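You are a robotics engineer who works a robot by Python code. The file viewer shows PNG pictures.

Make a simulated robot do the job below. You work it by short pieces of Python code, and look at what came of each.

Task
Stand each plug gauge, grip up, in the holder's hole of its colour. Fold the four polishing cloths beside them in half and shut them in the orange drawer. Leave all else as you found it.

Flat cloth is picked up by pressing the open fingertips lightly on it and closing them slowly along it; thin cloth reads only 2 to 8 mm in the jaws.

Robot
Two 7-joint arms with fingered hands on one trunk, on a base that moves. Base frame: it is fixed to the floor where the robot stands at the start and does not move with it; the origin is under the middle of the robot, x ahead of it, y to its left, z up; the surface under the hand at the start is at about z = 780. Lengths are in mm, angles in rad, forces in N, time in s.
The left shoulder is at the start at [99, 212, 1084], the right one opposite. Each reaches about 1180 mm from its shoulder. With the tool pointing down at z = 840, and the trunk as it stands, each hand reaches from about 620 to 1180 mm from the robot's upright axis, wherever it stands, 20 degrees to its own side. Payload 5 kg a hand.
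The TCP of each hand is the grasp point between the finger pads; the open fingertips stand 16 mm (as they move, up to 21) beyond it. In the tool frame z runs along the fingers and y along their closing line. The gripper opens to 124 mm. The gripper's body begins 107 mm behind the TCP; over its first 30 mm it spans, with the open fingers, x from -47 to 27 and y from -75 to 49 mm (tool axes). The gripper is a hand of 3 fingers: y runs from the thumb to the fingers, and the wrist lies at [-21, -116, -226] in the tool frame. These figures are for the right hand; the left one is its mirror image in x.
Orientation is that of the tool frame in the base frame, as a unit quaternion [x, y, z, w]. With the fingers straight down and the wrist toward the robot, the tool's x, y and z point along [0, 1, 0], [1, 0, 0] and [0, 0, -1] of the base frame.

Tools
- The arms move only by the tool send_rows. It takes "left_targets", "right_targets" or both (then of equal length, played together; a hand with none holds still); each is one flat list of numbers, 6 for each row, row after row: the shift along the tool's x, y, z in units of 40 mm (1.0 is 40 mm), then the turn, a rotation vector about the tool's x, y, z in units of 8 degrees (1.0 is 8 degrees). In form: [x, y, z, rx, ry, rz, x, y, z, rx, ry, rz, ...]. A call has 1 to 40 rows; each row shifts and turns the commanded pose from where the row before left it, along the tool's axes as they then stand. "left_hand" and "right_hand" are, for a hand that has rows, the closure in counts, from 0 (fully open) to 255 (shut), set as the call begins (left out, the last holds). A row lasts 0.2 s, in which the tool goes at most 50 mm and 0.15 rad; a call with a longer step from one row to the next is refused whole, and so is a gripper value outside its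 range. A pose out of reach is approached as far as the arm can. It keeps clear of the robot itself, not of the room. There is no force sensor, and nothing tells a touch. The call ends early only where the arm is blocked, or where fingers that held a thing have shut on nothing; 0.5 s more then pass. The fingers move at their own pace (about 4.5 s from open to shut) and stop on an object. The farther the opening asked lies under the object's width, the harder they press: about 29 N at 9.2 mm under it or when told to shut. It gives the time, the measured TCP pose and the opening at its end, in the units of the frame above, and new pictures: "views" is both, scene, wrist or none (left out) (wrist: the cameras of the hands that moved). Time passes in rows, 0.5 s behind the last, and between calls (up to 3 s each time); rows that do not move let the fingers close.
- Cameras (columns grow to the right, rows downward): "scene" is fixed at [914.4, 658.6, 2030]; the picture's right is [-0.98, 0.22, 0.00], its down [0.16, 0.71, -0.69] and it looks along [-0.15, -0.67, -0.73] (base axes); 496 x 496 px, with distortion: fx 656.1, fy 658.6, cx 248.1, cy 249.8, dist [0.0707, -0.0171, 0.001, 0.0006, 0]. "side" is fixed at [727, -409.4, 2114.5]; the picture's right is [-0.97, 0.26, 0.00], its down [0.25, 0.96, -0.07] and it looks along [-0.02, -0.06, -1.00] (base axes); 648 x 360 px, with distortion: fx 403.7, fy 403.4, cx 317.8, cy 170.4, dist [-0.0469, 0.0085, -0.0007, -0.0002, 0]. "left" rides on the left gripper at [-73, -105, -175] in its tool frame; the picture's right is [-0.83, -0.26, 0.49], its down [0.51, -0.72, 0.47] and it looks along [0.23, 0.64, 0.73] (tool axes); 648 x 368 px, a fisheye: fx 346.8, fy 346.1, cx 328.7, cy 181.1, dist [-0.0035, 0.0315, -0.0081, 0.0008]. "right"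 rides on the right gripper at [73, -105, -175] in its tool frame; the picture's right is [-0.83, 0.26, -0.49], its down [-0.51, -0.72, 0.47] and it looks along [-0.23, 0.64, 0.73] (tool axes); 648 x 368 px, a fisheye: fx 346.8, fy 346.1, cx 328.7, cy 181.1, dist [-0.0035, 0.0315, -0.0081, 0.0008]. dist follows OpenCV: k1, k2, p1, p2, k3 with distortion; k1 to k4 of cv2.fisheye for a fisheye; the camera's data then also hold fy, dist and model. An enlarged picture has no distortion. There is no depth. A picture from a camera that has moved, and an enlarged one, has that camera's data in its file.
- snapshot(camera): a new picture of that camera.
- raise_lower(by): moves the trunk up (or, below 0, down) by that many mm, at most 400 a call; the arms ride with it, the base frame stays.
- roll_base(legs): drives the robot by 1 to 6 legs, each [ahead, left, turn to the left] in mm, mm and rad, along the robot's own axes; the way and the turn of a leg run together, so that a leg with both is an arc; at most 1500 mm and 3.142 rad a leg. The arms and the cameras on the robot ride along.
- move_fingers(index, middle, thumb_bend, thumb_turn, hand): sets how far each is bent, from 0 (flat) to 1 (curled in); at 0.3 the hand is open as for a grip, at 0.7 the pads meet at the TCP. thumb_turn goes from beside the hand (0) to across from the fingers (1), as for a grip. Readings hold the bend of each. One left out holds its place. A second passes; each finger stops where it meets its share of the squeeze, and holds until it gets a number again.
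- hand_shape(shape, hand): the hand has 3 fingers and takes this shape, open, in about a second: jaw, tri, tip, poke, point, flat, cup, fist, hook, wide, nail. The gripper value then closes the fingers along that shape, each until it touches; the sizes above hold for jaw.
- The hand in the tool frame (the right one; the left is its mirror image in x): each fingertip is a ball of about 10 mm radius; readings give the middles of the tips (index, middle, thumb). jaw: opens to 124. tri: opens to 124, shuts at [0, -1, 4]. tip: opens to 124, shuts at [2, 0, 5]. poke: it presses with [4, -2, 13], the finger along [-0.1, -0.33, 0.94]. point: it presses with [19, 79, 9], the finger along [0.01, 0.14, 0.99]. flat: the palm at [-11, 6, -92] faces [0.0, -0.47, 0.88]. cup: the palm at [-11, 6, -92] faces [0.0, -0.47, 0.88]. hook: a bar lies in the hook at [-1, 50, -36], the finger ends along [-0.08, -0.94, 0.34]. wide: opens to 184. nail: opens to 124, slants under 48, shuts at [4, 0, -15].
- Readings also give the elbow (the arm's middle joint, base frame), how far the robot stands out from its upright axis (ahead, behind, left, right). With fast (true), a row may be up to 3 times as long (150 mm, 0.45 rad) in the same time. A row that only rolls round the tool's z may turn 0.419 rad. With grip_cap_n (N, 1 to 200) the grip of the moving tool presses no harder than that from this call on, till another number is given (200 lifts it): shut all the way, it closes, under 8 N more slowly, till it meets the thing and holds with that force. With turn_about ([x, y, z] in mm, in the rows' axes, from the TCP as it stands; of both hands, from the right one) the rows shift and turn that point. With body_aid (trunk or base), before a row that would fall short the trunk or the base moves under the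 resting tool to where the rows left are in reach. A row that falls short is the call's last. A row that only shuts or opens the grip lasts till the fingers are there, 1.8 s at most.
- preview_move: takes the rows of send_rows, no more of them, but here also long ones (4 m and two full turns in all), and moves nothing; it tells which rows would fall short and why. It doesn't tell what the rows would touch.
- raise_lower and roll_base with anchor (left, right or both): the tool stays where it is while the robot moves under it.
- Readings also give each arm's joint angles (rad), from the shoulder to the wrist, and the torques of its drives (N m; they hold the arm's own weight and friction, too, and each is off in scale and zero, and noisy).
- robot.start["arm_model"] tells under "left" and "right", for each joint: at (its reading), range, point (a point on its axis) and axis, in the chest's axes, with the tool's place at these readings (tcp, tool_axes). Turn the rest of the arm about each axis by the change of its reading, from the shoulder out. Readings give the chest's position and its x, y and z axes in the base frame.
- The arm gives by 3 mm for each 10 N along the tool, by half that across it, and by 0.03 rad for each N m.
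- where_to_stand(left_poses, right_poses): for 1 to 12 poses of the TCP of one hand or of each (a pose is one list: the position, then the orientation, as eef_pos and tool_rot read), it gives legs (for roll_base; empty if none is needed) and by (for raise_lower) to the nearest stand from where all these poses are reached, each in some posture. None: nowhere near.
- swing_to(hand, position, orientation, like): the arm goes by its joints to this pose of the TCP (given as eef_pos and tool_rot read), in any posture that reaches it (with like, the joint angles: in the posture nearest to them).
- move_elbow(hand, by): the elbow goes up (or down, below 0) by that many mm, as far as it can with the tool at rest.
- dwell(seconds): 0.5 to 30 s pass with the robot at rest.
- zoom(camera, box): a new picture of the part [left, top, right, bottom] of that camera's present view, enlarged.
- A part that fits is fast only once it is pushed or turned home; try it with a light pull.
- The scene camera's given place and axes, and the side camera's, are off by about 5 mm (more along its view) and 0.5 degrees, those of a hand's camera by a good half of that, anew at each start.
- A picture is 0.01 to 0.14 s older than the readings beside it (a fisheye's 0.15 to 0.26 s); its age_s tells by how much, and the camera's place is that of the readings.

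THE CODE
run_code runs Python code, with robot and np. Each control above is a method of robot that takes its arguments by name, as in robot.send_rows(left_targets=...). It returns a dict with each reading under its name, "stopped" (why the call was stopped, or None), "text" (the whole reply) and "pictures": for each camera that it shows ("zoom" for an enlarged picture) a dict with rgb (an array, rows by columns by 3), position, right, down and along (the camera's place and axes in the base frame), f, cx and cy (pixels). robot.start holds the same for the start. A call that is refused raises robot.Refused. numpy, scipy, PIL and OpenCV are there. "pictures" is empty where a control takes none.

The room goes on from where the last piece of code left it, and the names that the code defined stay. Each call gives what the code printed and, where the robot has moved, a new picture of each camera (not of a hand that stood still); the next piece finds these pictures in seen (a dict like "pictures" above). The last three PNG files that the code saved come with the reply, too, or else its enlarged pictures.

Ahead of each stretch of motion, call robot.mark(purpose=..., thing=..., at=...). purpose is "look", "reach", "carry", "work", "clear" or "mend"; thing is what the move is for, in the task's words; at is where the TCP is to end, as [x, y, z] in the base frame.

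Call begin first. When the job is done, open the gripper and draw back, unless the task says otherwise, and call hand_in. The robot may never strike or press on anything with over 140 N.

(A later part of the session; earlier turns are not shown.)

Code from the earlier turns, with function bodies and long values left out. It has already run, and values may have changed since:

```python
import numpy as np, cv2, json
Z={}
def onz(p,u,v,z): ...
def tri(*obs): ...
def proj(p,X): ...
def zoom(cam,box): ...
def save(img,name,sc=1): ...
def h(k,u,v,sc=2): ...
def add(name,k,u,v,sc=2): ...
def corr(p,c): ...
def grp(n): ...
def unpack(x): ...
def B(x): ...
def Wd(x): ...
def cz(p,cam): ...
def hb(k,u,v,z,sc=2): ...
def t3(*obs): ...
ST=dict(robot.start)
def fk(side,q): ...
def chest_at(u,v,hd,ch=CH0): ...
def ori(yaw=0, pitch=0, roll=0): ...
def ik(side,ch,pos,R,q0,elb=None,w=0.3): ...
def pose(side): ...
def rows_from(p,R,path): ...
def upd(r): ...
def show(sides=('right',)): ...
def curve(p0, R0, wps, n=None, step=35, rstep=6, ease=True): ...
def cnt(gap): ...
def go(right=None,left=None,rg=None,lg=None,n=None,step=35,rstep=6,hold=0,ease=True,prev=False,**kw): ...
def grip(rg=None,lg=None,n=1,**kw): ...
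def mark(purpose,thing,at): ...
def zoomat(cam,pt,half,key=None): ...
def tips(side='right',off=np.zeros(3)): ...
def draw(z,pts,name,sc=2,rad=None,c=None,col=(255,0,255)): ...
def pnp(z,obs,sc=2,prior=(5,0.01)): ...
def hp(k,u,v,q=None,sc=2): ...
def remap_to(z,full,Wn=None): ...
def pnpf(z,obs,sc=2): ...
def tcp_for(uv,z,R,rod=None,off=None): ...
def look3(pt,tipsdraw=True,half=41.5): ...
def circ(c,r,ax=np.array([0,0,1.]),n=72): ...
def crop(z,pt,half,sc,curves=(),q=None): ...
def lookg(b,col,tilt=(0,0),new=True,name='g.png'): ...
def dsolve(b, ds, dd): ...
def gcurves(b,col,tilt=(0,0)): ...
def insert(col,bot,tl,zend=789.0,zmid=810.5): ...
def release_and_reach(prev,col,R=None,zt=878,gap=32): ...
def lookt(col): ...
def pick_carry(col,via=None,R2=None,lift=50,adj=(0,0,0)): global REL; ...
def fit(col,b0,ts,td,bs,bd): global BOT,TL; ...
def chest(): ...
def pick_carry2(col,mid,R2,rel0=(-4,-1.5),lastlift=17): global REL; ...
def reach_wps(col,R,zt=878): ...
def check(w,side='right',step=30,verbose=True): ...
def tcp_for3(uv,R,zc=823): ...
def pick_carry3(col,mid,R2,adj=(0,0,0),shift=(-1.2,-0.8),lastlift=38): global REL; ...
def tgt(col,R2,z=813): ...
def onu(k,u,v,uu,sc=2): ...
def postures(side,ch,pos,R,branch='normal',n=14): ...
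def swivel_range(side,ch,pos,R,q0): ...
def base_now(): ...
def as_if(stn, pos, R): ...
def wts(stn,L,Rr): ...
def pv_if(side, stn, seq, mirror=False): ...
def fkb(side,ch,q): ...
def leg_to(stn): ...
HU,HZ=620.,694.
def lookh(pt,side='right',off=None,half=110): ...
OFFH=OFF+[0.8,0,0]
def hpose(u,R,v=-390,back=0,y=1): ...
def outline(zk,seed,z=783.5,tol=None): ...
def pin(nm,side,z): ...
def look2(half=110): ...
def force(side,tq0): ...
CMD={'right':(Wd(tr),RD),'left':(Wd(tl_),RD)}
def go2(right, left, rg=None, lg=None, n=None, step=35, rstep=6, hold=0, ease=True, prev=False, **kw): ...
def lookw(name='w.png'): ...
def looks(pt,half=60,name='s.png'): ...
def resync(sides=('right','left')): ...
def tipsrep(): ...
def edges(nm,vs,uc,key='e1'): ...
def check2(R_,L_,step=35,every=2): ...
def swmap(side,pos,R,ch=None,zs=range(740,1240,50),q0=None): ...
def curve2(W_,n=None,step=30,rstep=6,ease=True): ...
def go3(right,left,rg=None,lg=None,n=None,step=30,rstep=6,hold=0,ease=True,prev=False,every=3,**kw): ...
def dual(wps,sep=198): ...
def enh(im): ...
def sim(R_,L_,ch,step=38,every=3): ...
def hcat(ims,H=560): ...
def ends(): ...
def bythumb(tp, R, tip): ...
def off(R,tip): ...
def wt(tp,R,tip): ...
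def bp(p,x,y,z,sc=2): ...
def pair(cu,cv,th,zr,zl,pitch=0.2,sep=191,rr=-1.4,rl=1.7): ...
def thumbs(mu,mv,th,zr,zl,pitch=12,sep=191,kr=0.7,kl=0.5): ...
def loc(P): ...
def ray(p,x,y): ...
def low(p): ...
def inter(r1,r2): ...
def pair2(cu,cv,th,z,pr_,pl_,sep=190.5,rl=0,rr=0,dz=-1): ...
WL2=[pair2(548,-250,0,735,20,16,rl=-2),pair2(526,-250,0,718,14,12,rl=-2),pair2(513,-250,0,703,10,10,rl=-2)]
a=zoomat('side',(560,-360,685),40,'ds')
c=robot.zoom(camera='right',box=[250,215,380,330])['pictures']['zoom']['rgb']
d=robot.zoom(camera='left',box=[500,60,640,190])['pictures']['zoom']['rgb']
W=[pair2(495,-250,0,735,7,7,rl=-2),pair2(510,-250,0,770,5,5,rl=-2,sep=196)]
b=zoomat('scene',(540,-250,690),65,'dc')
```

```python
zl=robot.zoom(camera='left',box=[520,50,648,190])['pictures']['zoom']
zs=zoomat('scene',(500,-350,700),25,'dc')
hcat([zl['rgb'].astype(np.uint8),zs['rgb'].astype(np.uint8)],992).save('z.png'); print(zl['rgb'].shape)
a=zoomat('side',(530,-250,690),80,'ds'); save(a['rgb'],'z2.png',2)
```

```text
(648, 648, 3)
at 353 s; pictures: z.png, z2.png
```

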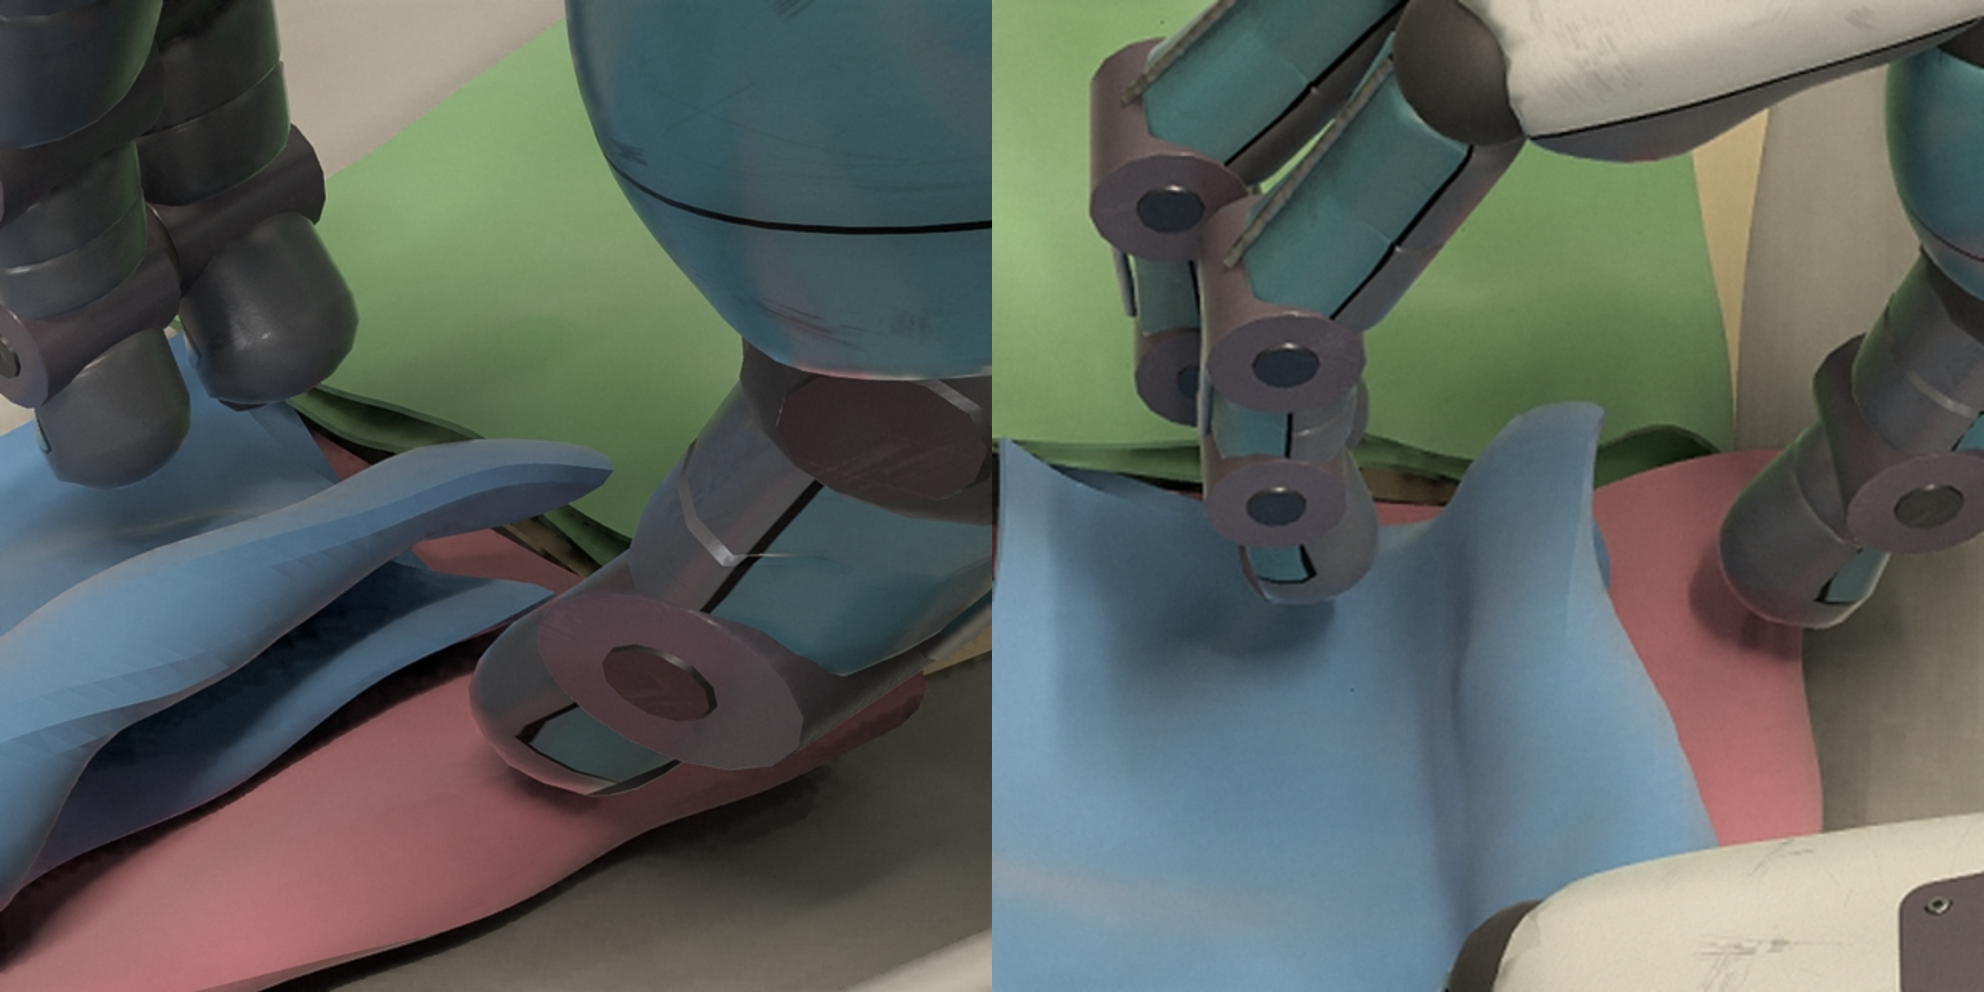

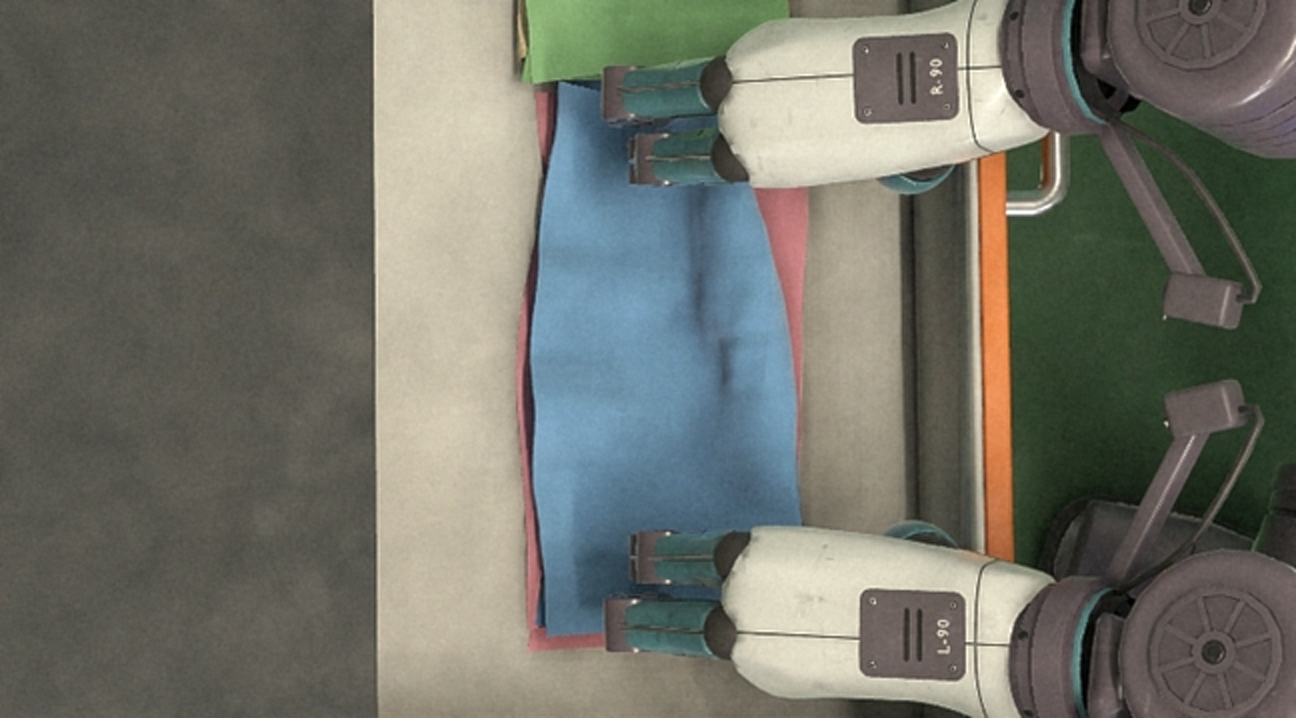

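```python
k=648/992
for nm,(x1,y1),(x2,y2) in [('tip',(610,466),(1600,410)),('top',(500,440),(1565,404)),('lowtip',(556,595),(1606,560))]:
    X_,e=inter(ray(zl,x1*k,y1*k),ray(cz(Z['dc'],'scene'),(x2-992)/2,y2/2)); print(nm,np.round(B(X_),1),round(e,1))
for nm,(x,y) in dict(farR=(556,82),farL=(547,635),hemMid=(530,380),fold1=(755,190),fold2=(785,300),fold3=(798,420),fold4=(801,520)).items():
    print(nm,np.round(hb('ds',x,y,688),1))
show(['right','left'])
```

```text
tip [ 484.  -362.9  702.4] 1.1
top [ 490.1 -354.9  710.4] 2.2
lowtip [ 481.7 -355.8  683.1] 1.4
farR [ 567.2 -372.   688. ]
farL [ 573.8 -129.   688. ]
hemMid [ 580.1 -240.4  688. ]
fold1 [ 479.8 -324.1  688. ]
fold2 [ 467.4 -275.6  688. ]
fold3 [ 462.5 -222.8  688. ]
fold4 [ 461.9 -179.1  688. ]
right bench [ 494.6 -343.9  706.3] ypr [-0.3  0.   8.1] gap 46.7 elbow [ 112. -705. 1070.] q [1.426, 1.211, -1.682, 2.377, 0.019, -0.979, 1.415] tips [[7.2, 33.4, 5.0], [-15.8, 33.9, 4.3], [0.5, -34.9, 4.3]]
left bench [ 494.2 -154.3  706.6] ypr [ 0.  -1.9  8.1] gap 47.3 elbow [530. 276. 879.] q [1.285, 0.501, -1.648, 2.314, -0.044, -1.981, 1.841] tips [[-8.7, 34.3, 4.7], [14.8, 34.6, 4.5], [-0.3, -35.4, 4.0]]
t 352.9 base [49.5, -34.2, -0.528] chest [103.5, -64.4, 1208.3]
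at 353 s; pictures: none, as the robot has not moved
```

```python
RP_=[(np.array([495,-344,724.]),ori(0,8,0)),(np.array([512,-345,738.]),ori(0,9,0)),(np.array([528,-346,734.]),ori(0,10,0)),(np.array([528,-346,716.]),ori(0,10,0)),(np.array([524,-346,699.5]),ori(0,10,0))]
LP_=[(np.array([497,-153,728.]),ori(-2,8,-2)),(np.array([520,-145,762.]),ori(-8,8,-4)),(np.array([550,-110,800.]),ori(-15,8,-5)),(np.array([580,-40,845.]),ori(-18,8,-3)),(np.array([595,40,875.]),ori(-18,10,0))]
go3(RP_,LP_,n=14,prev=True,every=2)
```

```text
14 left hand would fall short: row 7, 8, 9, 10, 11, 12, 13, 14 (row 7: joint 4 at its end (1 is at the shoulder); short by 14.0 mm and 0.017 rad; the last pose is in reach with the trunk moved by 100.0 mm; with body_aid the robot looks for a place from which the rows are in reach)
r 0 [ 494. -344.  717.] [ 1.44  1.22 -1.68  2.39  0.05 -0.98  1.4 ] 0.0 [ 109. -707. 1076.]
r 2 [ 504. -345.  735.] [ 1.47  1.23 -1.66  2.41  0.09 -0.99  1.38] 0.0 [ 112. -708. 1081.]
r 4 [ 524. -346.  736.] [ 1.49  1.2  -1.65  2.38  0.1  -0.98  1.38] 0.0 [ 123. -706. 1078.]
r 6 [ 528. -346.  730.] [ 1.48  1.19 -1.65  2.36  0.08 -0.97  1.39] 0.0 [ 126. -705. 1074.]
r 8 [ 528. -346.  718.] [ 1.46  1.18 -1.66  2.34  0.05 -0.96  1.4 ] 0.0 [ 127. -703. 1069.]
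r 10 [ 527. -346.  708.] [ 1.44  1.18 -1.66  2.33  0.03 -0.95  1.41] 0.0 [ 128. -702. 1064.]
r 12 [ 525. -346.  701.] [ 1.43  1.18 -1.67  2.32  0.01 -0.95  1.42] 0.0 [ 127. -701. 1061.]
r 13 [ 524. -346.  700.] [ 1.43  1.17 -1.67  2.32  0.   -0.95  1.42] 0.0 [ 127. -701. 1061.]
l 0 [ 495. -154.  718.] [ 1.3   0.51 -1.64  2.34 -0.03 -1.98  1.83] 0.0 [534. 278. 884.]
l 2 [ 509. -149.  749.] [ 1.35  0.56 -1.61  2.4   0.02 -1.92  1.77] 0.0 [548. 300. 909.]
l 4 [ 538. -128.  785.] [ 1.42  0.7  -1.56  2.47  0.12 -1.75  1.68] 0.0 [557. 354. 955.]
l 6 [561. -91. 815.] [ 0.61  0.39 -0.59  2.49 -0.07 -1.69  0.72] 12.7 [297. 302. 752.]
l 8 [578. -48. 841.] [ 0.44 -0.38 -0.05  2.49 -0.23 -1.65 -0.27] 30.5 [141.  -9. 753.]
l 10 [589.  -3. 861.] [ 0.56 -0.38  0.11  2.49 -0.16 -1.75 -0.38] 46.5 [192. -17. 754.]
l 12 [594.  31. 872.] [ 0.64 -0.38  0.23  2.49 -0.11 -1.81 -0.47] 55.9 [225. -22. 758.]
l 13 [595.  40. 875.] [ 0.66 -0.38  0.27  2.49 -0.09 -1.83 -0.5 ] 58.1 [234. -23. 759.]
at 353 s; pictures: scene, side
```

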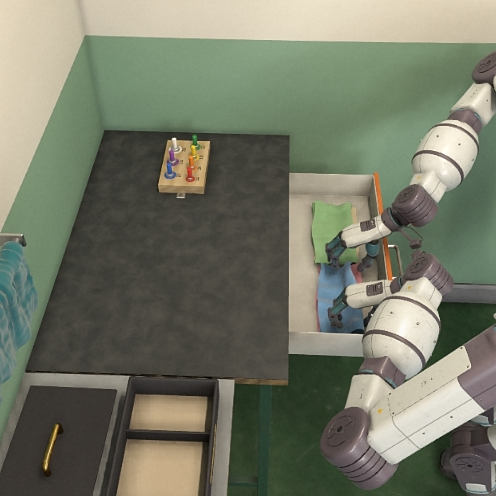

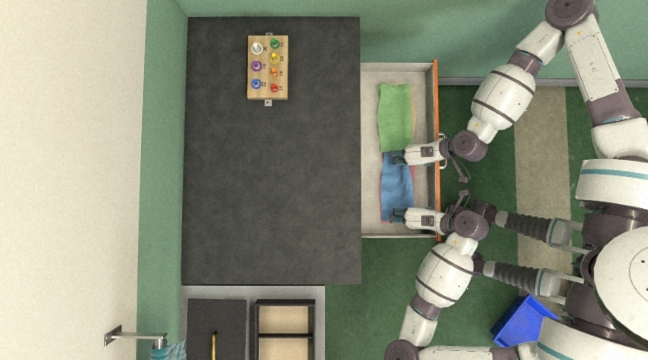

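```python
LP_=[(np.array([498,-153,728.]),ori(-2,8,-2)),(np.array([530,-152,768.]),ori(-6,7,-4)),(np.array([590,-145,820.]),ori(-12,6,-4)),(np.array([660,-120,865.]),ori(-16,6,-2)),(np.array([730,-80,900.]),ori(-18,8,0))]
go3(RP_,LP_,n=14,prev=True,every=2)
```

```text
14 every row is in reach
r 0 [ 494. -344.  718.] [ 1.44  1.22 -1.68  2.4   0.05 -0.98  1.4 ] 0.0 [ 109. -707. 1076.]
r 2 [ 504. -344.  735.] [ 1.47  1.23 -1.66  2.41  0.09 -0.99  1.38] 0.0 [ 112. -708. 1081.]
r 4 [ 521. -346.  737.] [ 1.49  1.21 -1.65  2.38  0.1  -0.98  1.37] 0.0 [ 122. -707. 1079.]
r 6 [ 528. -346.  733.] [ 1.48  1.2  -1.65  2.37  0.08 -0.97  1.38] 0.0 [ 125. -705. 1075.]
r 8 [ 528. -346.  720.] [ 1.46  1.19 -1.66  2.35  0.06 -0.96  1.4 ] 0.0 [ 127. -704. 1069.]
r 10 [ 527. -346.  709.] [ 1.44  1.18 -1.66  2.33  0.03 -0.95  1.41] 0.0 [ 128. -702. 1064.]
r 12 [ 525. -346.  701.] [ 1.43  1.18 -1.67  2.32  0.01 -0.95  1.42] 0.0 [ 127. -701. 1061.]
r 13 [ 524. -346.  700.] [ 1.43  1.17 -1.67  2.32  0.   -0.95  1.42] 0.0 [ 127. -701. 1061.]
l 0 [ 495. -154.  718.] [ 1.3   0.51 -1.64  2.34 -0.03 -1.98  1.83] 0.0 [534. 278. 885.]
l 2 [ 514. -152.  751.] [ 1.35  0.55 -1.59  2.39  0.05 -1.93  1.77] 0.0 [549. 294. 908.]
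l 4 [ 555. -150.  792.] [ 1.43  0.63 -1.5   2.41  0.18 -1.82  1.69] 0.0 [567. 321. 947.]
l 6 [ 599. -143.  827.] [ 1.5   0.7  -1.42  2.39  0.32 -1.7   1.58] 0.0 [578. 348. 985.]
l 8 [ 646. -126.  857.] [ 1.57  0.77 -1.36  2.35  0.44 -1.61  1.47] 0.0 [ 582.  375. 1020.]
l 10 [ 691. -104.  882.] [ 1.62  0.84 -1.33  2.31  0.51 -1.52  1.37] 0.0 [ 578.  402. 1048.]
l 12 [722. -85. 896.] [ 1.65  0.89 -1.3   2.28  0.55 -1.46  1.3 ] 0.0 [ 572.  421. 1064.]
l 13 [730. -80. 900.] [ 1.66  0.9  -1.3   2.27  0.56 -1.44  1.28] 0.0 [ 570.  426. 1068.]
at 353 s; pictures: scene, side
```

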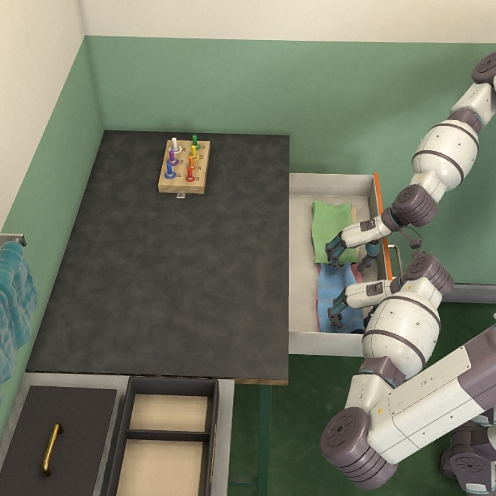

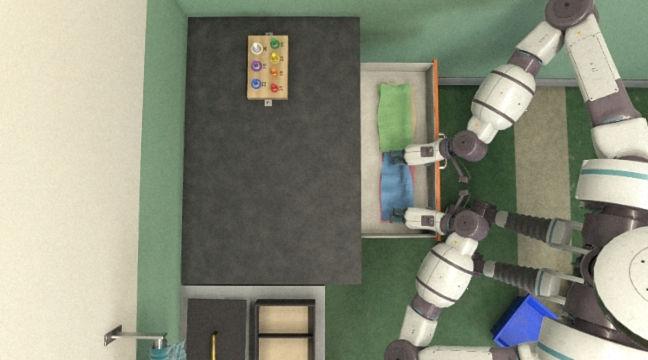

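```python
mark('work','blue polishing cloth',(524,-346,699))
r=go3(RP_,LP_,lg=0,n=14)
mark('clear','blue polishing cloth',(505,-385,765))
r=go3([(np.array([522,-348,725.]),ori(0,11,0)),(np.array([505,-385,768.]),ori(6,16,0))],[LP_[-1],LP_[-1]],n=5)
show(['right','left'])
b=zoomat('scene',(530,-330,690),80,'dc'); save(b['rgb'],'z.png',2)
a=zoomat('side',(530,-300,690),110,'ds'); save(a['rgb'],'z2.png',2)
```

```text
right meas-cmd [ 1.3  1.2 -3. ]
left meas-cmd [-0.2  0.2 -0.4]
right meas-cmd [ 0.6  1.  -2.6]
left meas-cmd [-0.5  0.2 -0.8]
right bench [ 505.6 -384.   765.4] ypr [ 5.9  0.3 16.3] gap 46.7 elbow [  50. -716. 1121.] q [1.454, 1.382, -1.632, 2.403, -0.045, -0.723, 1.382] tips [[7.2, 33.4, 5.0], [-15.8, 33.9, 4.3], [0.5, -34.9, 4.3]]
left bench [729.5 -79.8 899.2] ypr [-17.9   0.2   8.2] gap 119.0 elbow [ 570.  425. 1067.] q [1.653, 0.899, -1.299, 2.272, 0.555, -1.447, 1.281] tips [[-8.9, 69.1, 3.5], [15.7, 71.8, 5.7], [-0.1, -72.0, 1.1]]
t 357.6 base [49.5, -34.2, -0.526] chest [103.8, -64.5, 1207.9]
at 358 s; pictures: scene, right, left, side, z.png, z2.png
```

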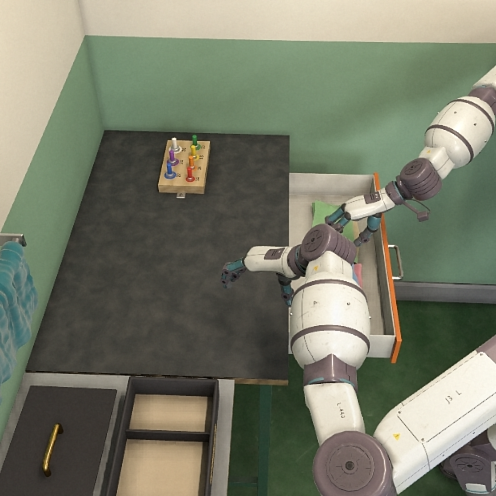

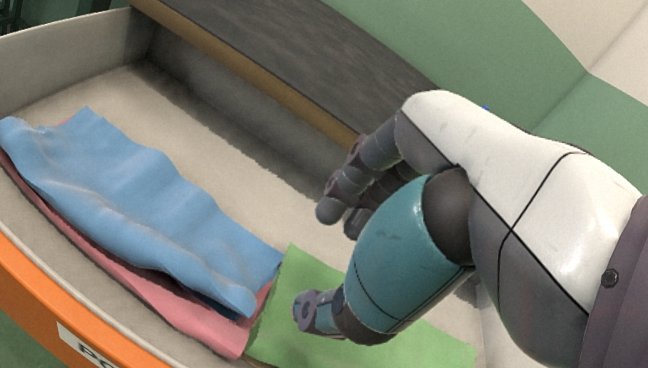

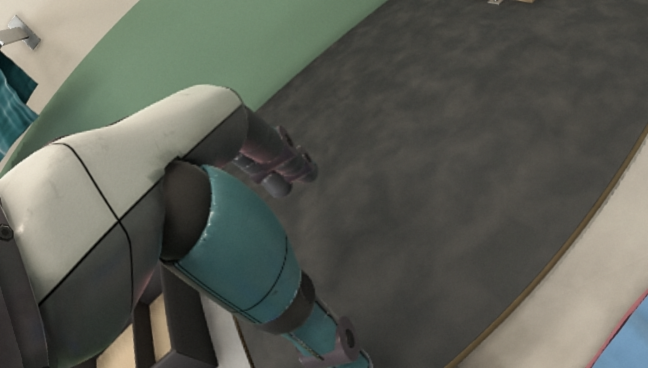

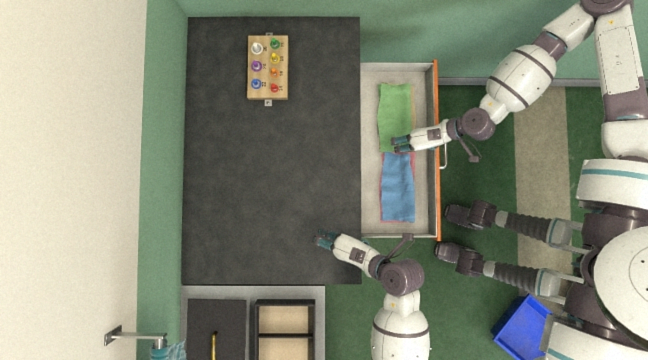

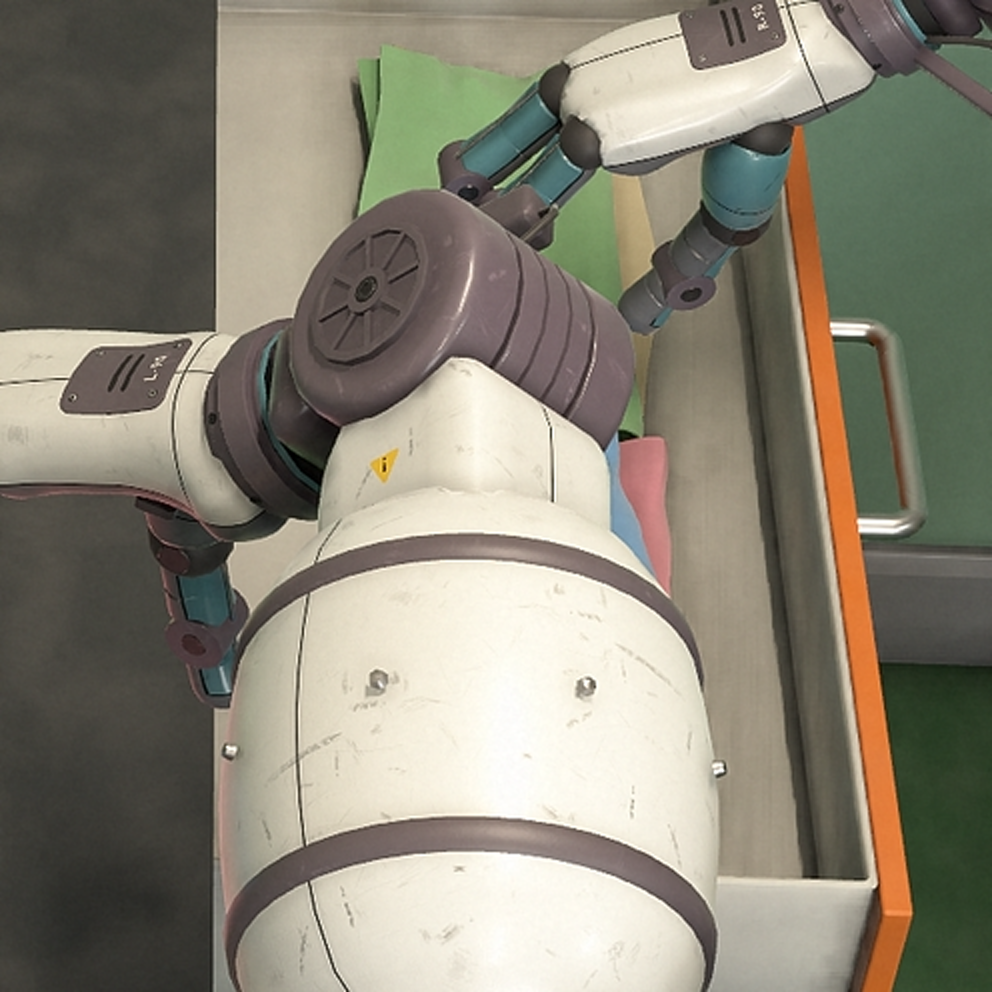

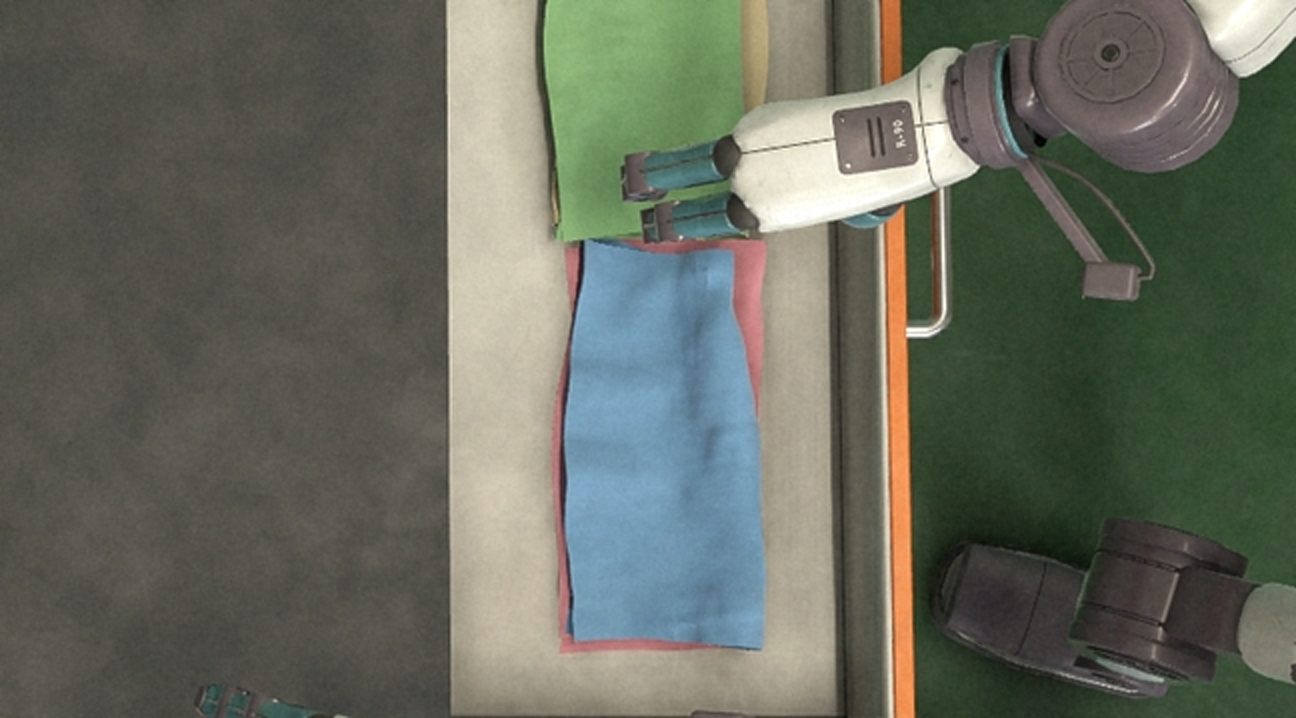

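```python
c=robot.zoom(camera='right',box=[160,200,320,368])['pictures']['zoom']['rgb']
d=robot.zoom(camera='right',box=[0,80,170,250])['pictures']['zoom']['rgb']
hcat([d,c],800).save('z.png')
for u_,R_ in [(348,ori(24,29)),(480,ori(16,31)),(620,ori(9,33))]:
    print(u_,np.round(hpose(u_,R_),1) if not isinstance(hpose(u_,R_),tuple) else np.round(hpose(u_,R_)[0],1))
print(OFFH,HU,HZ)
ch=chest(); print(ch)
```

```text
348 [ 349.1 -387.8  688.6]
480 [ 481.8 -387.7  688.6]
620 [ 622.4 -387.6  688.6]
[-2.2  1.7  2.3] 620.0 694.0
(array([ 103.8,  -64.5, 1207.9]), array([[ 0.7,  0.5,  0.4],
       [-0.4,  0.9, -0.3],
       [-0.5,  0. ,  0.9]]))
at 358 s; pictures: z.png
```

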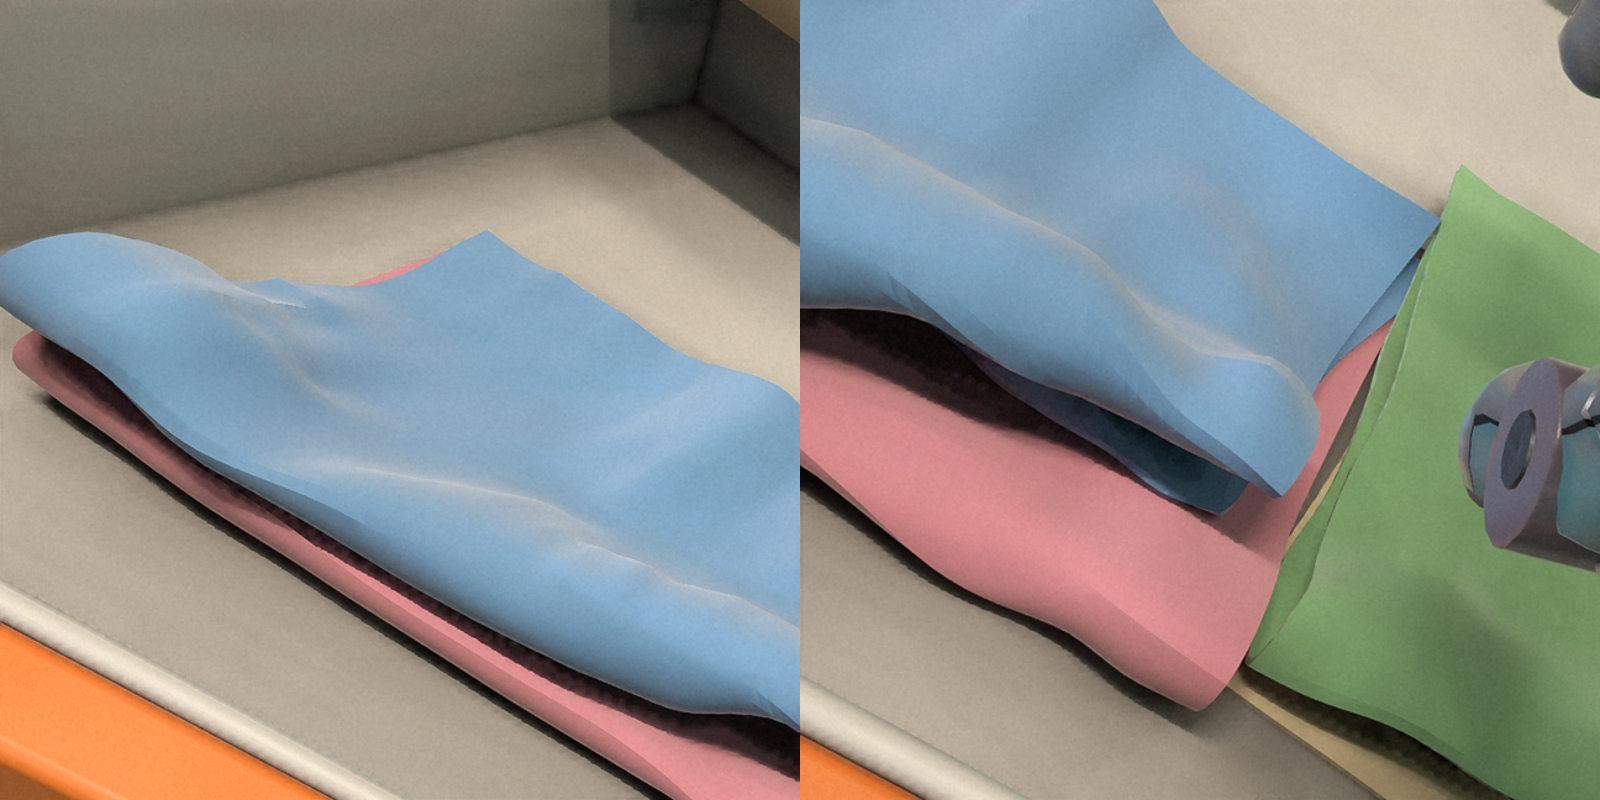

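```python
def simr(R_,ch=None,every=1,n=None):
    ch=ch or chest(); q=np.array(ST['right_joint angles']); out=[]
    P=[(np.array(B(CMD['right'][0])),CMD['right'][1])]+R_
    from scipy.spatial.transform import Rotation as Ro, Slerp
    for (p0,R0),(p1,R1) in zip(P[:-1],P[1:]):
        m=max(1,int(np.ceil(np.linalg.norm(p1-p0)/30)))
        for t in np.arange(1,m+1)/m:
            p=p0+(p1-p0)*t; Rt=Slerp([0,1],Ro.from_matrix([R0,R1]))(t).as_matrix()
            res=ik('right',ch,Wd(p),Rt,q); q=res[0]
            print(np.round(p),np.round(q,2),[np.round(B(x)) if np.ndim(x) else round(float(x),1) for x in res[1:]])
RD_=[(np.array([450,-440,785.]),ori(16,30,0)),(np.array([385,-460,782.]),ori(24,40,0)),(np.array([345,-440,755.]),ori(26,42,0)),(np.array([340,-400,715.]),ori(24,36,0)),(hpose(348,ori(24,33)),ori(24,33))]
simr(RD_)
```

```text
Traceback (most recent call last):
  File "code195", line 12, in <module>
    simr(RD_)
    ~~~~^^^^^
  File "code195", line 10, in simr
    print(np.round(p),np.round(q,2),[np.round(B(x)) if np.ndim(x) else round(float(x),1) for x in res[1:]])
                                              ~^^^
  File "code7", line 5, in B
    def B(x): return RB.T@np.array(x,float)   # base->bench
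                     ~~~~^~~~~~~~~~~~~~~~~~
ValueError: matmul: Input operand 1 has a mismatch in its core dimension 0, with gufunc signature (n?,k),(k,m?)->(n?,m?) (size 7 is different from 3)
at 358 s; pictures: none, as the robot has not moved
```

```python
LH=LP_[-1]
sim(RD_,[LH]*len(RD_),chest(),step=25,every=1)
```

```text
r 0 [ 500. -392.  771.] [ 1.45  1.42 -1.63  2.41 -0.08 -0.67  1.39] 0.0 [  35. -717. 1131.]
r 1 [ 492. -403.  775.] [ 1.43  1.47 -1.63  2.4  -0.18 -0.59  1.45] 0.0 [  15. -717. 1144.]
r 2 [ 481. -417.  780.] [ 1.4   1.53 -1.63  2.39 -0.37 -0.49  1.59] 0.0 [  -9. -715. 1160.]
r 3 [ 464. -431.  784.] [ 1.39  1.59 -1.67  2.37 -0.73 -0.4   1.89] 0.0 [ -33. -711. 1179.]
r 4 [ 446. -442.  785.] [ 1.39  1.64 -1.72  2.33 -1.21 -0.38  2.3 ] 0.0 [ -51. -706. 1193.]
r 5 [ 423. -452.  784.] [ 1.35  1.68 -1.74  2.3  -1.63 -0.43  2.67] 0.0 [ -66. -702. 1206.]
r 6 [ 400. -458.  783.] [ 1.29  1.71 -1.74  2.26 -1.92 -0.53  2.9 ] 0.0 [ -74. -699. 1216.]
r 7 [ 378. -459.  781.] [ 1.14  1.72 -1.66  2.23 -2.04 -0.64  2.98] 0.0 [ -72. -699. 1225.]
r 8 [ 356. -451.  769.] [ 1.11  1.71 -1.7   2.22 -2.08 -0.71  2.96] 0.0 [ -70. -700. 1223.]
r 9 [ 345. -439.  753.] [ 1.09  1.69 -1.73  2.21 -2.09 -0.74  2.92] 0.0 [ -64. -702. 1211.]
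r 10 [ 342. -422.  738.] [ 1.08  1.66 -1.75  2.23 -1.99 -0.7   2.81] 0.0 [ -58. -704. 1200.]
r 11 [ 340. -405.  721.] [ 1.08  1.62 -1.76  2.25 -1.89 -0.67  2.69] 0.0 [ -50. -707. 1185.]
r 12 [ 341. -396.  707.] [ 1.07  1.59 -1.77  2.26 -1.81 -0.65  2.61] 0.0 [ -42. -708. 1173.]
r 13 [ 346. -390.  696.] [ 1.07  1.57 -1.77  2.25 -1.76 -0.62  2.56] 0.0 [ -36. -709. 1162.]
r 14 [ 349. -388.  689.] [ 1.08  1.55 -1.77  2.24 -1.73 -0.61  2.53] 0.0 [ -31. -709. 1155.]
l 0 [730. -80. 900.] [ 1.65  0.9  -1.3   2.27  0.56 -1.44  1.28] 0.0 [ 570.  426. 1067.]
l 1 [730. -80. 900.] [ 1.65  0.9  -1.3   2.27  0.56 -1.44  1.28] 0.0 [ 570.  426. 1067.]
l 2 [730. -80. 900.] [ 1.65  0.9  -1.3   2.27  0.56 -1.44  1.28] 0.0 [ 570.  426. 1067.]
l 3 [730. -80. 900.] [ 1.65  0.9  -1.3   2.27  0.56 -1.44  1.28] 0.0 [ 570.  426. 1067.]
l 4 [730. -80. 900.] [ 1.65  0.9  -1.3   2.27  0.56 -1.44  1.28] 0.0 [ 570.  426. 1067.]
l 5 [730. -80. 900.] [ 1.65  0.9  -1.3   2.27  0.56 -1.44  1.28] 0.0 [ 570.  426. 1067.]
l 6 [730. -80. 900.] [ 1.65  0.9  -1.3   2.27  0.56 -1.44  1.28] 0.0 [ 570.  426. 1067.]
l 7 [730. -80. 900.] [ 1.65  0.9  -1.3   2.27  0.56 -1.44  1.28] 0.0 [ 570.  426. 1067.]
l 8 [730. -80. 900.] [ 1.65  0.9  -1.3   2.27  0.56 -1.44  1.28] 0.0 [ 570.  426. 1067.]
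l 9 [730. -80. 900.] [ 1.65  0.9  -1.3   2.27  0.56 -1.44  1.28] 0.0 [ 570.  426. 1067.]
l 10 [730. -80. 900.] [ 1.65  0.9  -1.3   2.27  0.56 -1.44  1.28] 0.0 [ 570.  426. 1067.]
l 11 [730. -80. 900.] [ 1.65  0.9  -1.3   2.27  0.56 -1.44  1.28] 0.0 [ 570.  426. 1067.]
l 12 [730. -80. 900.] [ 1.65  0.9  -1.3   2.27  0.56 -1.44  1.28] 0.0 [ 570.  426. 1067.]
l 13 [730. -80. 900.] [ 1.65  0.9  -1.3   2.27  0.56 -1.44  1.28] 0.0 [ 570.  426. 1067.]
l 14 [730. -80. 900.] [ 1.65  0.9  -1.3   2.27  0.56 -1.44  1.28] 0.0 [ 570.  426. 1067.]
at 358 s; pictures: none, as the robot has not moved
```

```python
import io,contextlib
def simR(W,step=35):
    f=io.StringIO()
    with contextlib.redirect_stdout(f): sim(W,[LH]*len(W),chest(),step=step,every=1)
    print('\n'.join(l for l in f.getvalue().split('\n') if l.startswith('r')))
A_=[(np.array([440,-405,782.]),ori(8,21,0)),(np.array([375,-410,780.]),ori(10,26,0)),(np.array([338,-400,745.]),ori(10,29,0)),(np.array([335,-390,715.]),ori(10,30,0)),(hpose(348,ori(10,30)),ori(10,30)),(hpose(480,ori(10,31)),ori(10,31)),(hpose(620,ori(9,33)),ori(9,33))]
simR(A_); print()
B_=[(np.array([440,-405,782.]),ori(5,22,0)),(np.array([375,-410,780.]),ori(5,28,0)),(np.array([345,-400,750.]),ori(3,33,0)),(np.array([360,-392,724.]),ori(0,36,0)),(np.array([500,-388,724.]),ori(0,44,0)),(np.array([640,-385,724.]),ori(0,54,0))]
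simR(B_)
```

```text
r 0 [ 495. -389.  771.] [ 1.45  1.42 -1.63  2.42 -0.07 -0.7   1.39] 0.0 [  35. -717. 1131.]
r 1 [ 480. -395.  776.] [ 1.43  1.47 -1.64  2.44 -0.14 -0.67  1.43] 0.0 [  16. -717. 1143.]
r 2 [ 459. -401.  780.] [ 1.4   1.53 -1.65  2.46 -0.26 -0.62  1.51] 0.0 [  -8. -715. 1159.]
r 3 [ 433. -406.  782.] [ 1.37  1.59 -1.69  2.48 -0.45 -0.58  1.64] 0.0 [ -33. -711. 1177.]
r 4 [ 400. -409.  781.] [ 1.25  1.66 -1.67  2.49 -0.75 -0.56  1.86] 1.2 [ -56. -705. 1200.]
r 5 [ 368. -410.  778.] [ 1.09  1.7  -1.63  2.49 -1.04 -0.6   2.08] 1.5 [ -65. -702. 1220.]
r 6 [ 342. -403.  754.] [ 1.04  1.68 -1.71  2.46 -1.24 -0.69  2.18] 0.0 [ -61. -704. 1209.]
r 7 [ 335. -392.  723.] [ 1.    1.6  -1.74  2.41 -1.31 -0.77  2.2 ] 0.0 [ -45. -707. 1176.]
r 8 [ 347. -388.  690.] [ 1.    1.52 -1.75  2.34 -1.31 -0.79  2.19] 0.0 [ -28. -709. 1142.]
r 9 [ 372. -388.  689.] [ 1.03  1.49 -1.72  2.32 -1.25 -0.76  2.16] 0.0 [ -18. -709. 1130.]
r 10 [ 406. -388.  689.] [ 1.07  1.45 -1.69  2.3  -1.16 -0.73  2.12] 0.0 [  -5. -710. 1116.]
r 11 [ 443. -388.  689.] [ 1.11  1.41 -1.66  2.27 -1.07 -0.69  2.07] 0.0 [  13. -710. 1101.]
r 12 [ 480. -388.  689.] [ 1.16  1.36 -1.64  2.24 -0.99 -0.66  2.03] 0.0 [  32. -709. 1087.]
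r 13 [ 514. -388.  689.] [ 1.2   1.31 -1.62  2.2  -0.92 -0.64  1.99] 0.0 [  51. -707. 1073.]
r 14 [ 546. -388.  689.] [ 1.23  1.27 -1.61  2.15 -0.86 -0.63  1.96] 0.0 [  70. -704. 1062.]
r 15 [ 573. -388.  689.] [ 1.26  1.23 -1.6   2.12 -0.82 -0.62  1.94] 0.0 [  87. -701. 1052.]
r 16 [ 595. -388.  689.] [ 1.29  1.2  -1.6   2.08 -0.79 -0.6   1.93] 0.0 [ 101. -699. 1046.]
r 17 [ 611. -388.  689.] [ 1.3   1.17 -1.59  2.06 -0.77 -0.6   1.92] 0.0 [ 112. -696. 1041.]
r 18 [ 622. -388.  689.] [ 1.31  1.15 -1.59  2.04 -0.75 -0.59  1.91] 0.0 [ 120. -694. 1038.]

r 0 [ 495. -389.  771.] [ 1.44  1.42 -1.63  2.43 -0.08 -0.71  1.4 ] 0.0 [  36. -717. 1130.]
r 1 [ 479. -395.  776.] [ 1.42  1.46 -1.64  2.45 -0.17 -0.69  1.46] 0.0 [  16. -717. 1141.]
r 2 [ 458. -402.  781.] [ 1.39  1.52 -1.66  2.47 -0.31 -0.67  1.56] 0.0 [  -7. -715. 1157.]
r 3 [ 431. -406.  782.] [ 1.14  1.58 -1.49  2.49 -0.52 -0.66  1.71] 1.7 [ -29. -711. 1174.]
r 4 [ 397. -409.  781.] [ 0.33  1.66 -0.84  2.49 -0.88 -0.72  2.02] 7.1 [ -23. -713. 1211.]
r 5 [ 367. -409.  777.] [-0.11  1.76 -0.58  2.49 -1.13 -0.92  2.23] 6.4 [  16. -718. 1236.]
r 6 [ 345. -400.  750.] [-0.15  1.63 -0.62  2.46 -1.25 -0.97  2.19] 0.0 [ -22. -713. 1186.]
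r 7 [ 361. -392.  724.] [-0.1   1.44 -0.62  2.4  -1.27 -0.92  2.1 ] 0.0 [ -72. -692. 1113.]
r 8 [ 388. -390.  724.] [-0.05  1.38 -0.61  2.38 -1.25 -0.86  2.07] 0.0 [ -81. -683. 1087.]
r 9 [ 422. -389.  724.] [ 0.03  1.3  -0.61  2.34 -1.22 -0.79  2.02] 0.0 [ -85. -672. 1053.]
r 10 [ 459. -389.  724.] [ 0.13  1.22 -0.61  2.3  -1.18 -0.73  1.97] 0.0 [ -82. -659. 1018.]
r 11 [ 496. -388.  724.] [ 0.21  1.15 -0.62  2.26 -1.15 -0.68  1.93] 0.0 [ -73. -647.  985.]
r 12 [ 529. -387.  724.] [ 0.28  1.08 -0.63  2.2  -1.16 -0.64  1.91] 0.0 [ -61. -634.  955.]
r 13 [ 562. -387.  724.] [ 0.35  1.02 -0.64  2.15 -1.18 -0.6   1.91] 0.0 [ -46. -621.  927.]
r 14 [ 590. -386.  724.] [ 0.4   0.96 -0.64  2.1  -1.22 -0.57  1.92] 0.0 [ -31. -609.  906.]
r 15 [ 612. -386.  724.] [ 0.44  0.92 -0.65  2.05 -1.25 -0.55  1.94] 0.0 [ -18. -599.  890.]
r 16 [ 629. -385.  724.] [ 0.47  0.89 -0.65  2.02 -1.28 -0.53  1.96] 0.0 [  -7. -592.  879.]
r 17 [ 640. -385.  724.] [ 0.49  0.87 -0.65  2.   -1.3  -0.52  1.98] 0.0 [  -0. -587.  871.]
at 358 s; pictures: none, as the robot has not moved
```

```python
A_=[(np.array([450,-420,790.]),ori(12,22,0)),(np.array([385,-435,790.]),ori(16,28,0)),(np.array([346,-420,768.]),ori(16,30,0)),(np.array([338,-394,730.]),ori(13,31,0)),(hpose(347,ori(12,31))+np.array([0,0,2.]),ori(12,31))]
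simR(A_,step=25)
go3(A_,[LH]*len(A_),n=16,prev=True,every=30)
a=zoomat('side',(370,-377,720),50,'hs'); b=zoomat('scene',(370,-377,720),40,'hc')
save(a['rgb'],'z.png',2); save(b['rgb'],'z2.png',2)
```

```text
r 0 [ 499. -390.  772.] [ 1.46  1.42 -1.63  2.41 -0.05 -0.69  1.37] 0.0 [  37. -718. 1131.]
r 1 [ 489. -399.  778.] [ 1.45  1.46 -1.63  2.42 -0.1  -0.63  1.4 ] 0.0 [  18. -717. 1144.]
r 2 [ 474. -409.  785.] [ 1.43  1.53 -1.64  2.43 -0.18 -0.55  1.45] 0.0 [  -6. -715. 1161.]
r 3 [ 454. -418.  790.] [ 1.42  1.59 -1.66  2.43 -0.35 -0.46  1.56] 0.0 [ -32. -711. 1179.]
r 4 [ 432. -426.  790.] [ 1.43  1.65 -1.72  2.43 -0.6  -0.4   1.76] 0.0 [ -55. -705. 1196.]
r 5 [ 408. -432.  790.] [ 1.46  1.71 -1.82  2.43 -0.92 -0.37  2.01] 0.0 [ -78. -698. 1209.]
r 6 [ 385. -435.  790.] [ 1.48  1.76 -1.89  2.42 -1.24 -0.37  2.27] 0.0 [ -98. -690. 1220.]
r 7 [ 362. -430.  782.] [ 1.46  1.78 -1.95  2.43 -1.39 -0.42  2.37] 0.0 [-105. -687. 1225.]
r 8 [ 346. -420.  768.] [ 1.43  1.75 -2.    2.42 -1.47 -0.5   2.39] 0.0 [ -99. -690. 1220.]
r 9 [ 340. -406.  750.] [ 1.4   1.7  -2.05  2.41 -1.43 -0.6   2.32] 0.0 [ -81. -697. 1204.]
r 10 [ 338. -394.  729.] [ 1.38  1.63 -2.08  2.4  -1.4  -0.7   2.26] 0.0 [ -58. -704. 1182.]
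r 11 [ 341. -390.  712.] [ 1.36  1.58 -2.1   2.37 -1.39 -0.74  2.25] 0.0 [ -41. -708. 1166.]
r 12 [ 345. -388.  699.] [ 1.36  1.54 -2.1   2.34 -1.37 -0.77  2.24] 0.0 [ -28. -710. 1154.]
r 13 [ 349. -388.  691.] [ 1.35  1.52 -2.1   2.32 -1.36 -0.78  2.24] 0.0 [ -20. -711. 1146.]
16 every row is in reach
r 0 [ 500. -390.  771.] [ 1.46  1.41 -1.63  2.41 -0.05 -0.7   1.37] 0.0 [  39. -718. 1130.]
r 15 [ 349. -388.  691.] [ 1.35  1.52 -2.1   2.32 -1.36 -0.78  2.24] 0.0 [ -20. -711. 1146.]
l 0 [730. -80. 900.] [ 1.65  0.9  -1.3   2.27  0.56 -1.44  1.28] 0.0 [ 570.  426. 1067.]
l 15 [730. -80. 900.] [ 1.65  0.9  -1.3   2.27  0.56 -1.44  1.28] 0.0 [ 570.  426. 1067.]
at 358 s; pictures: scene, side, z.png, z2.png
```

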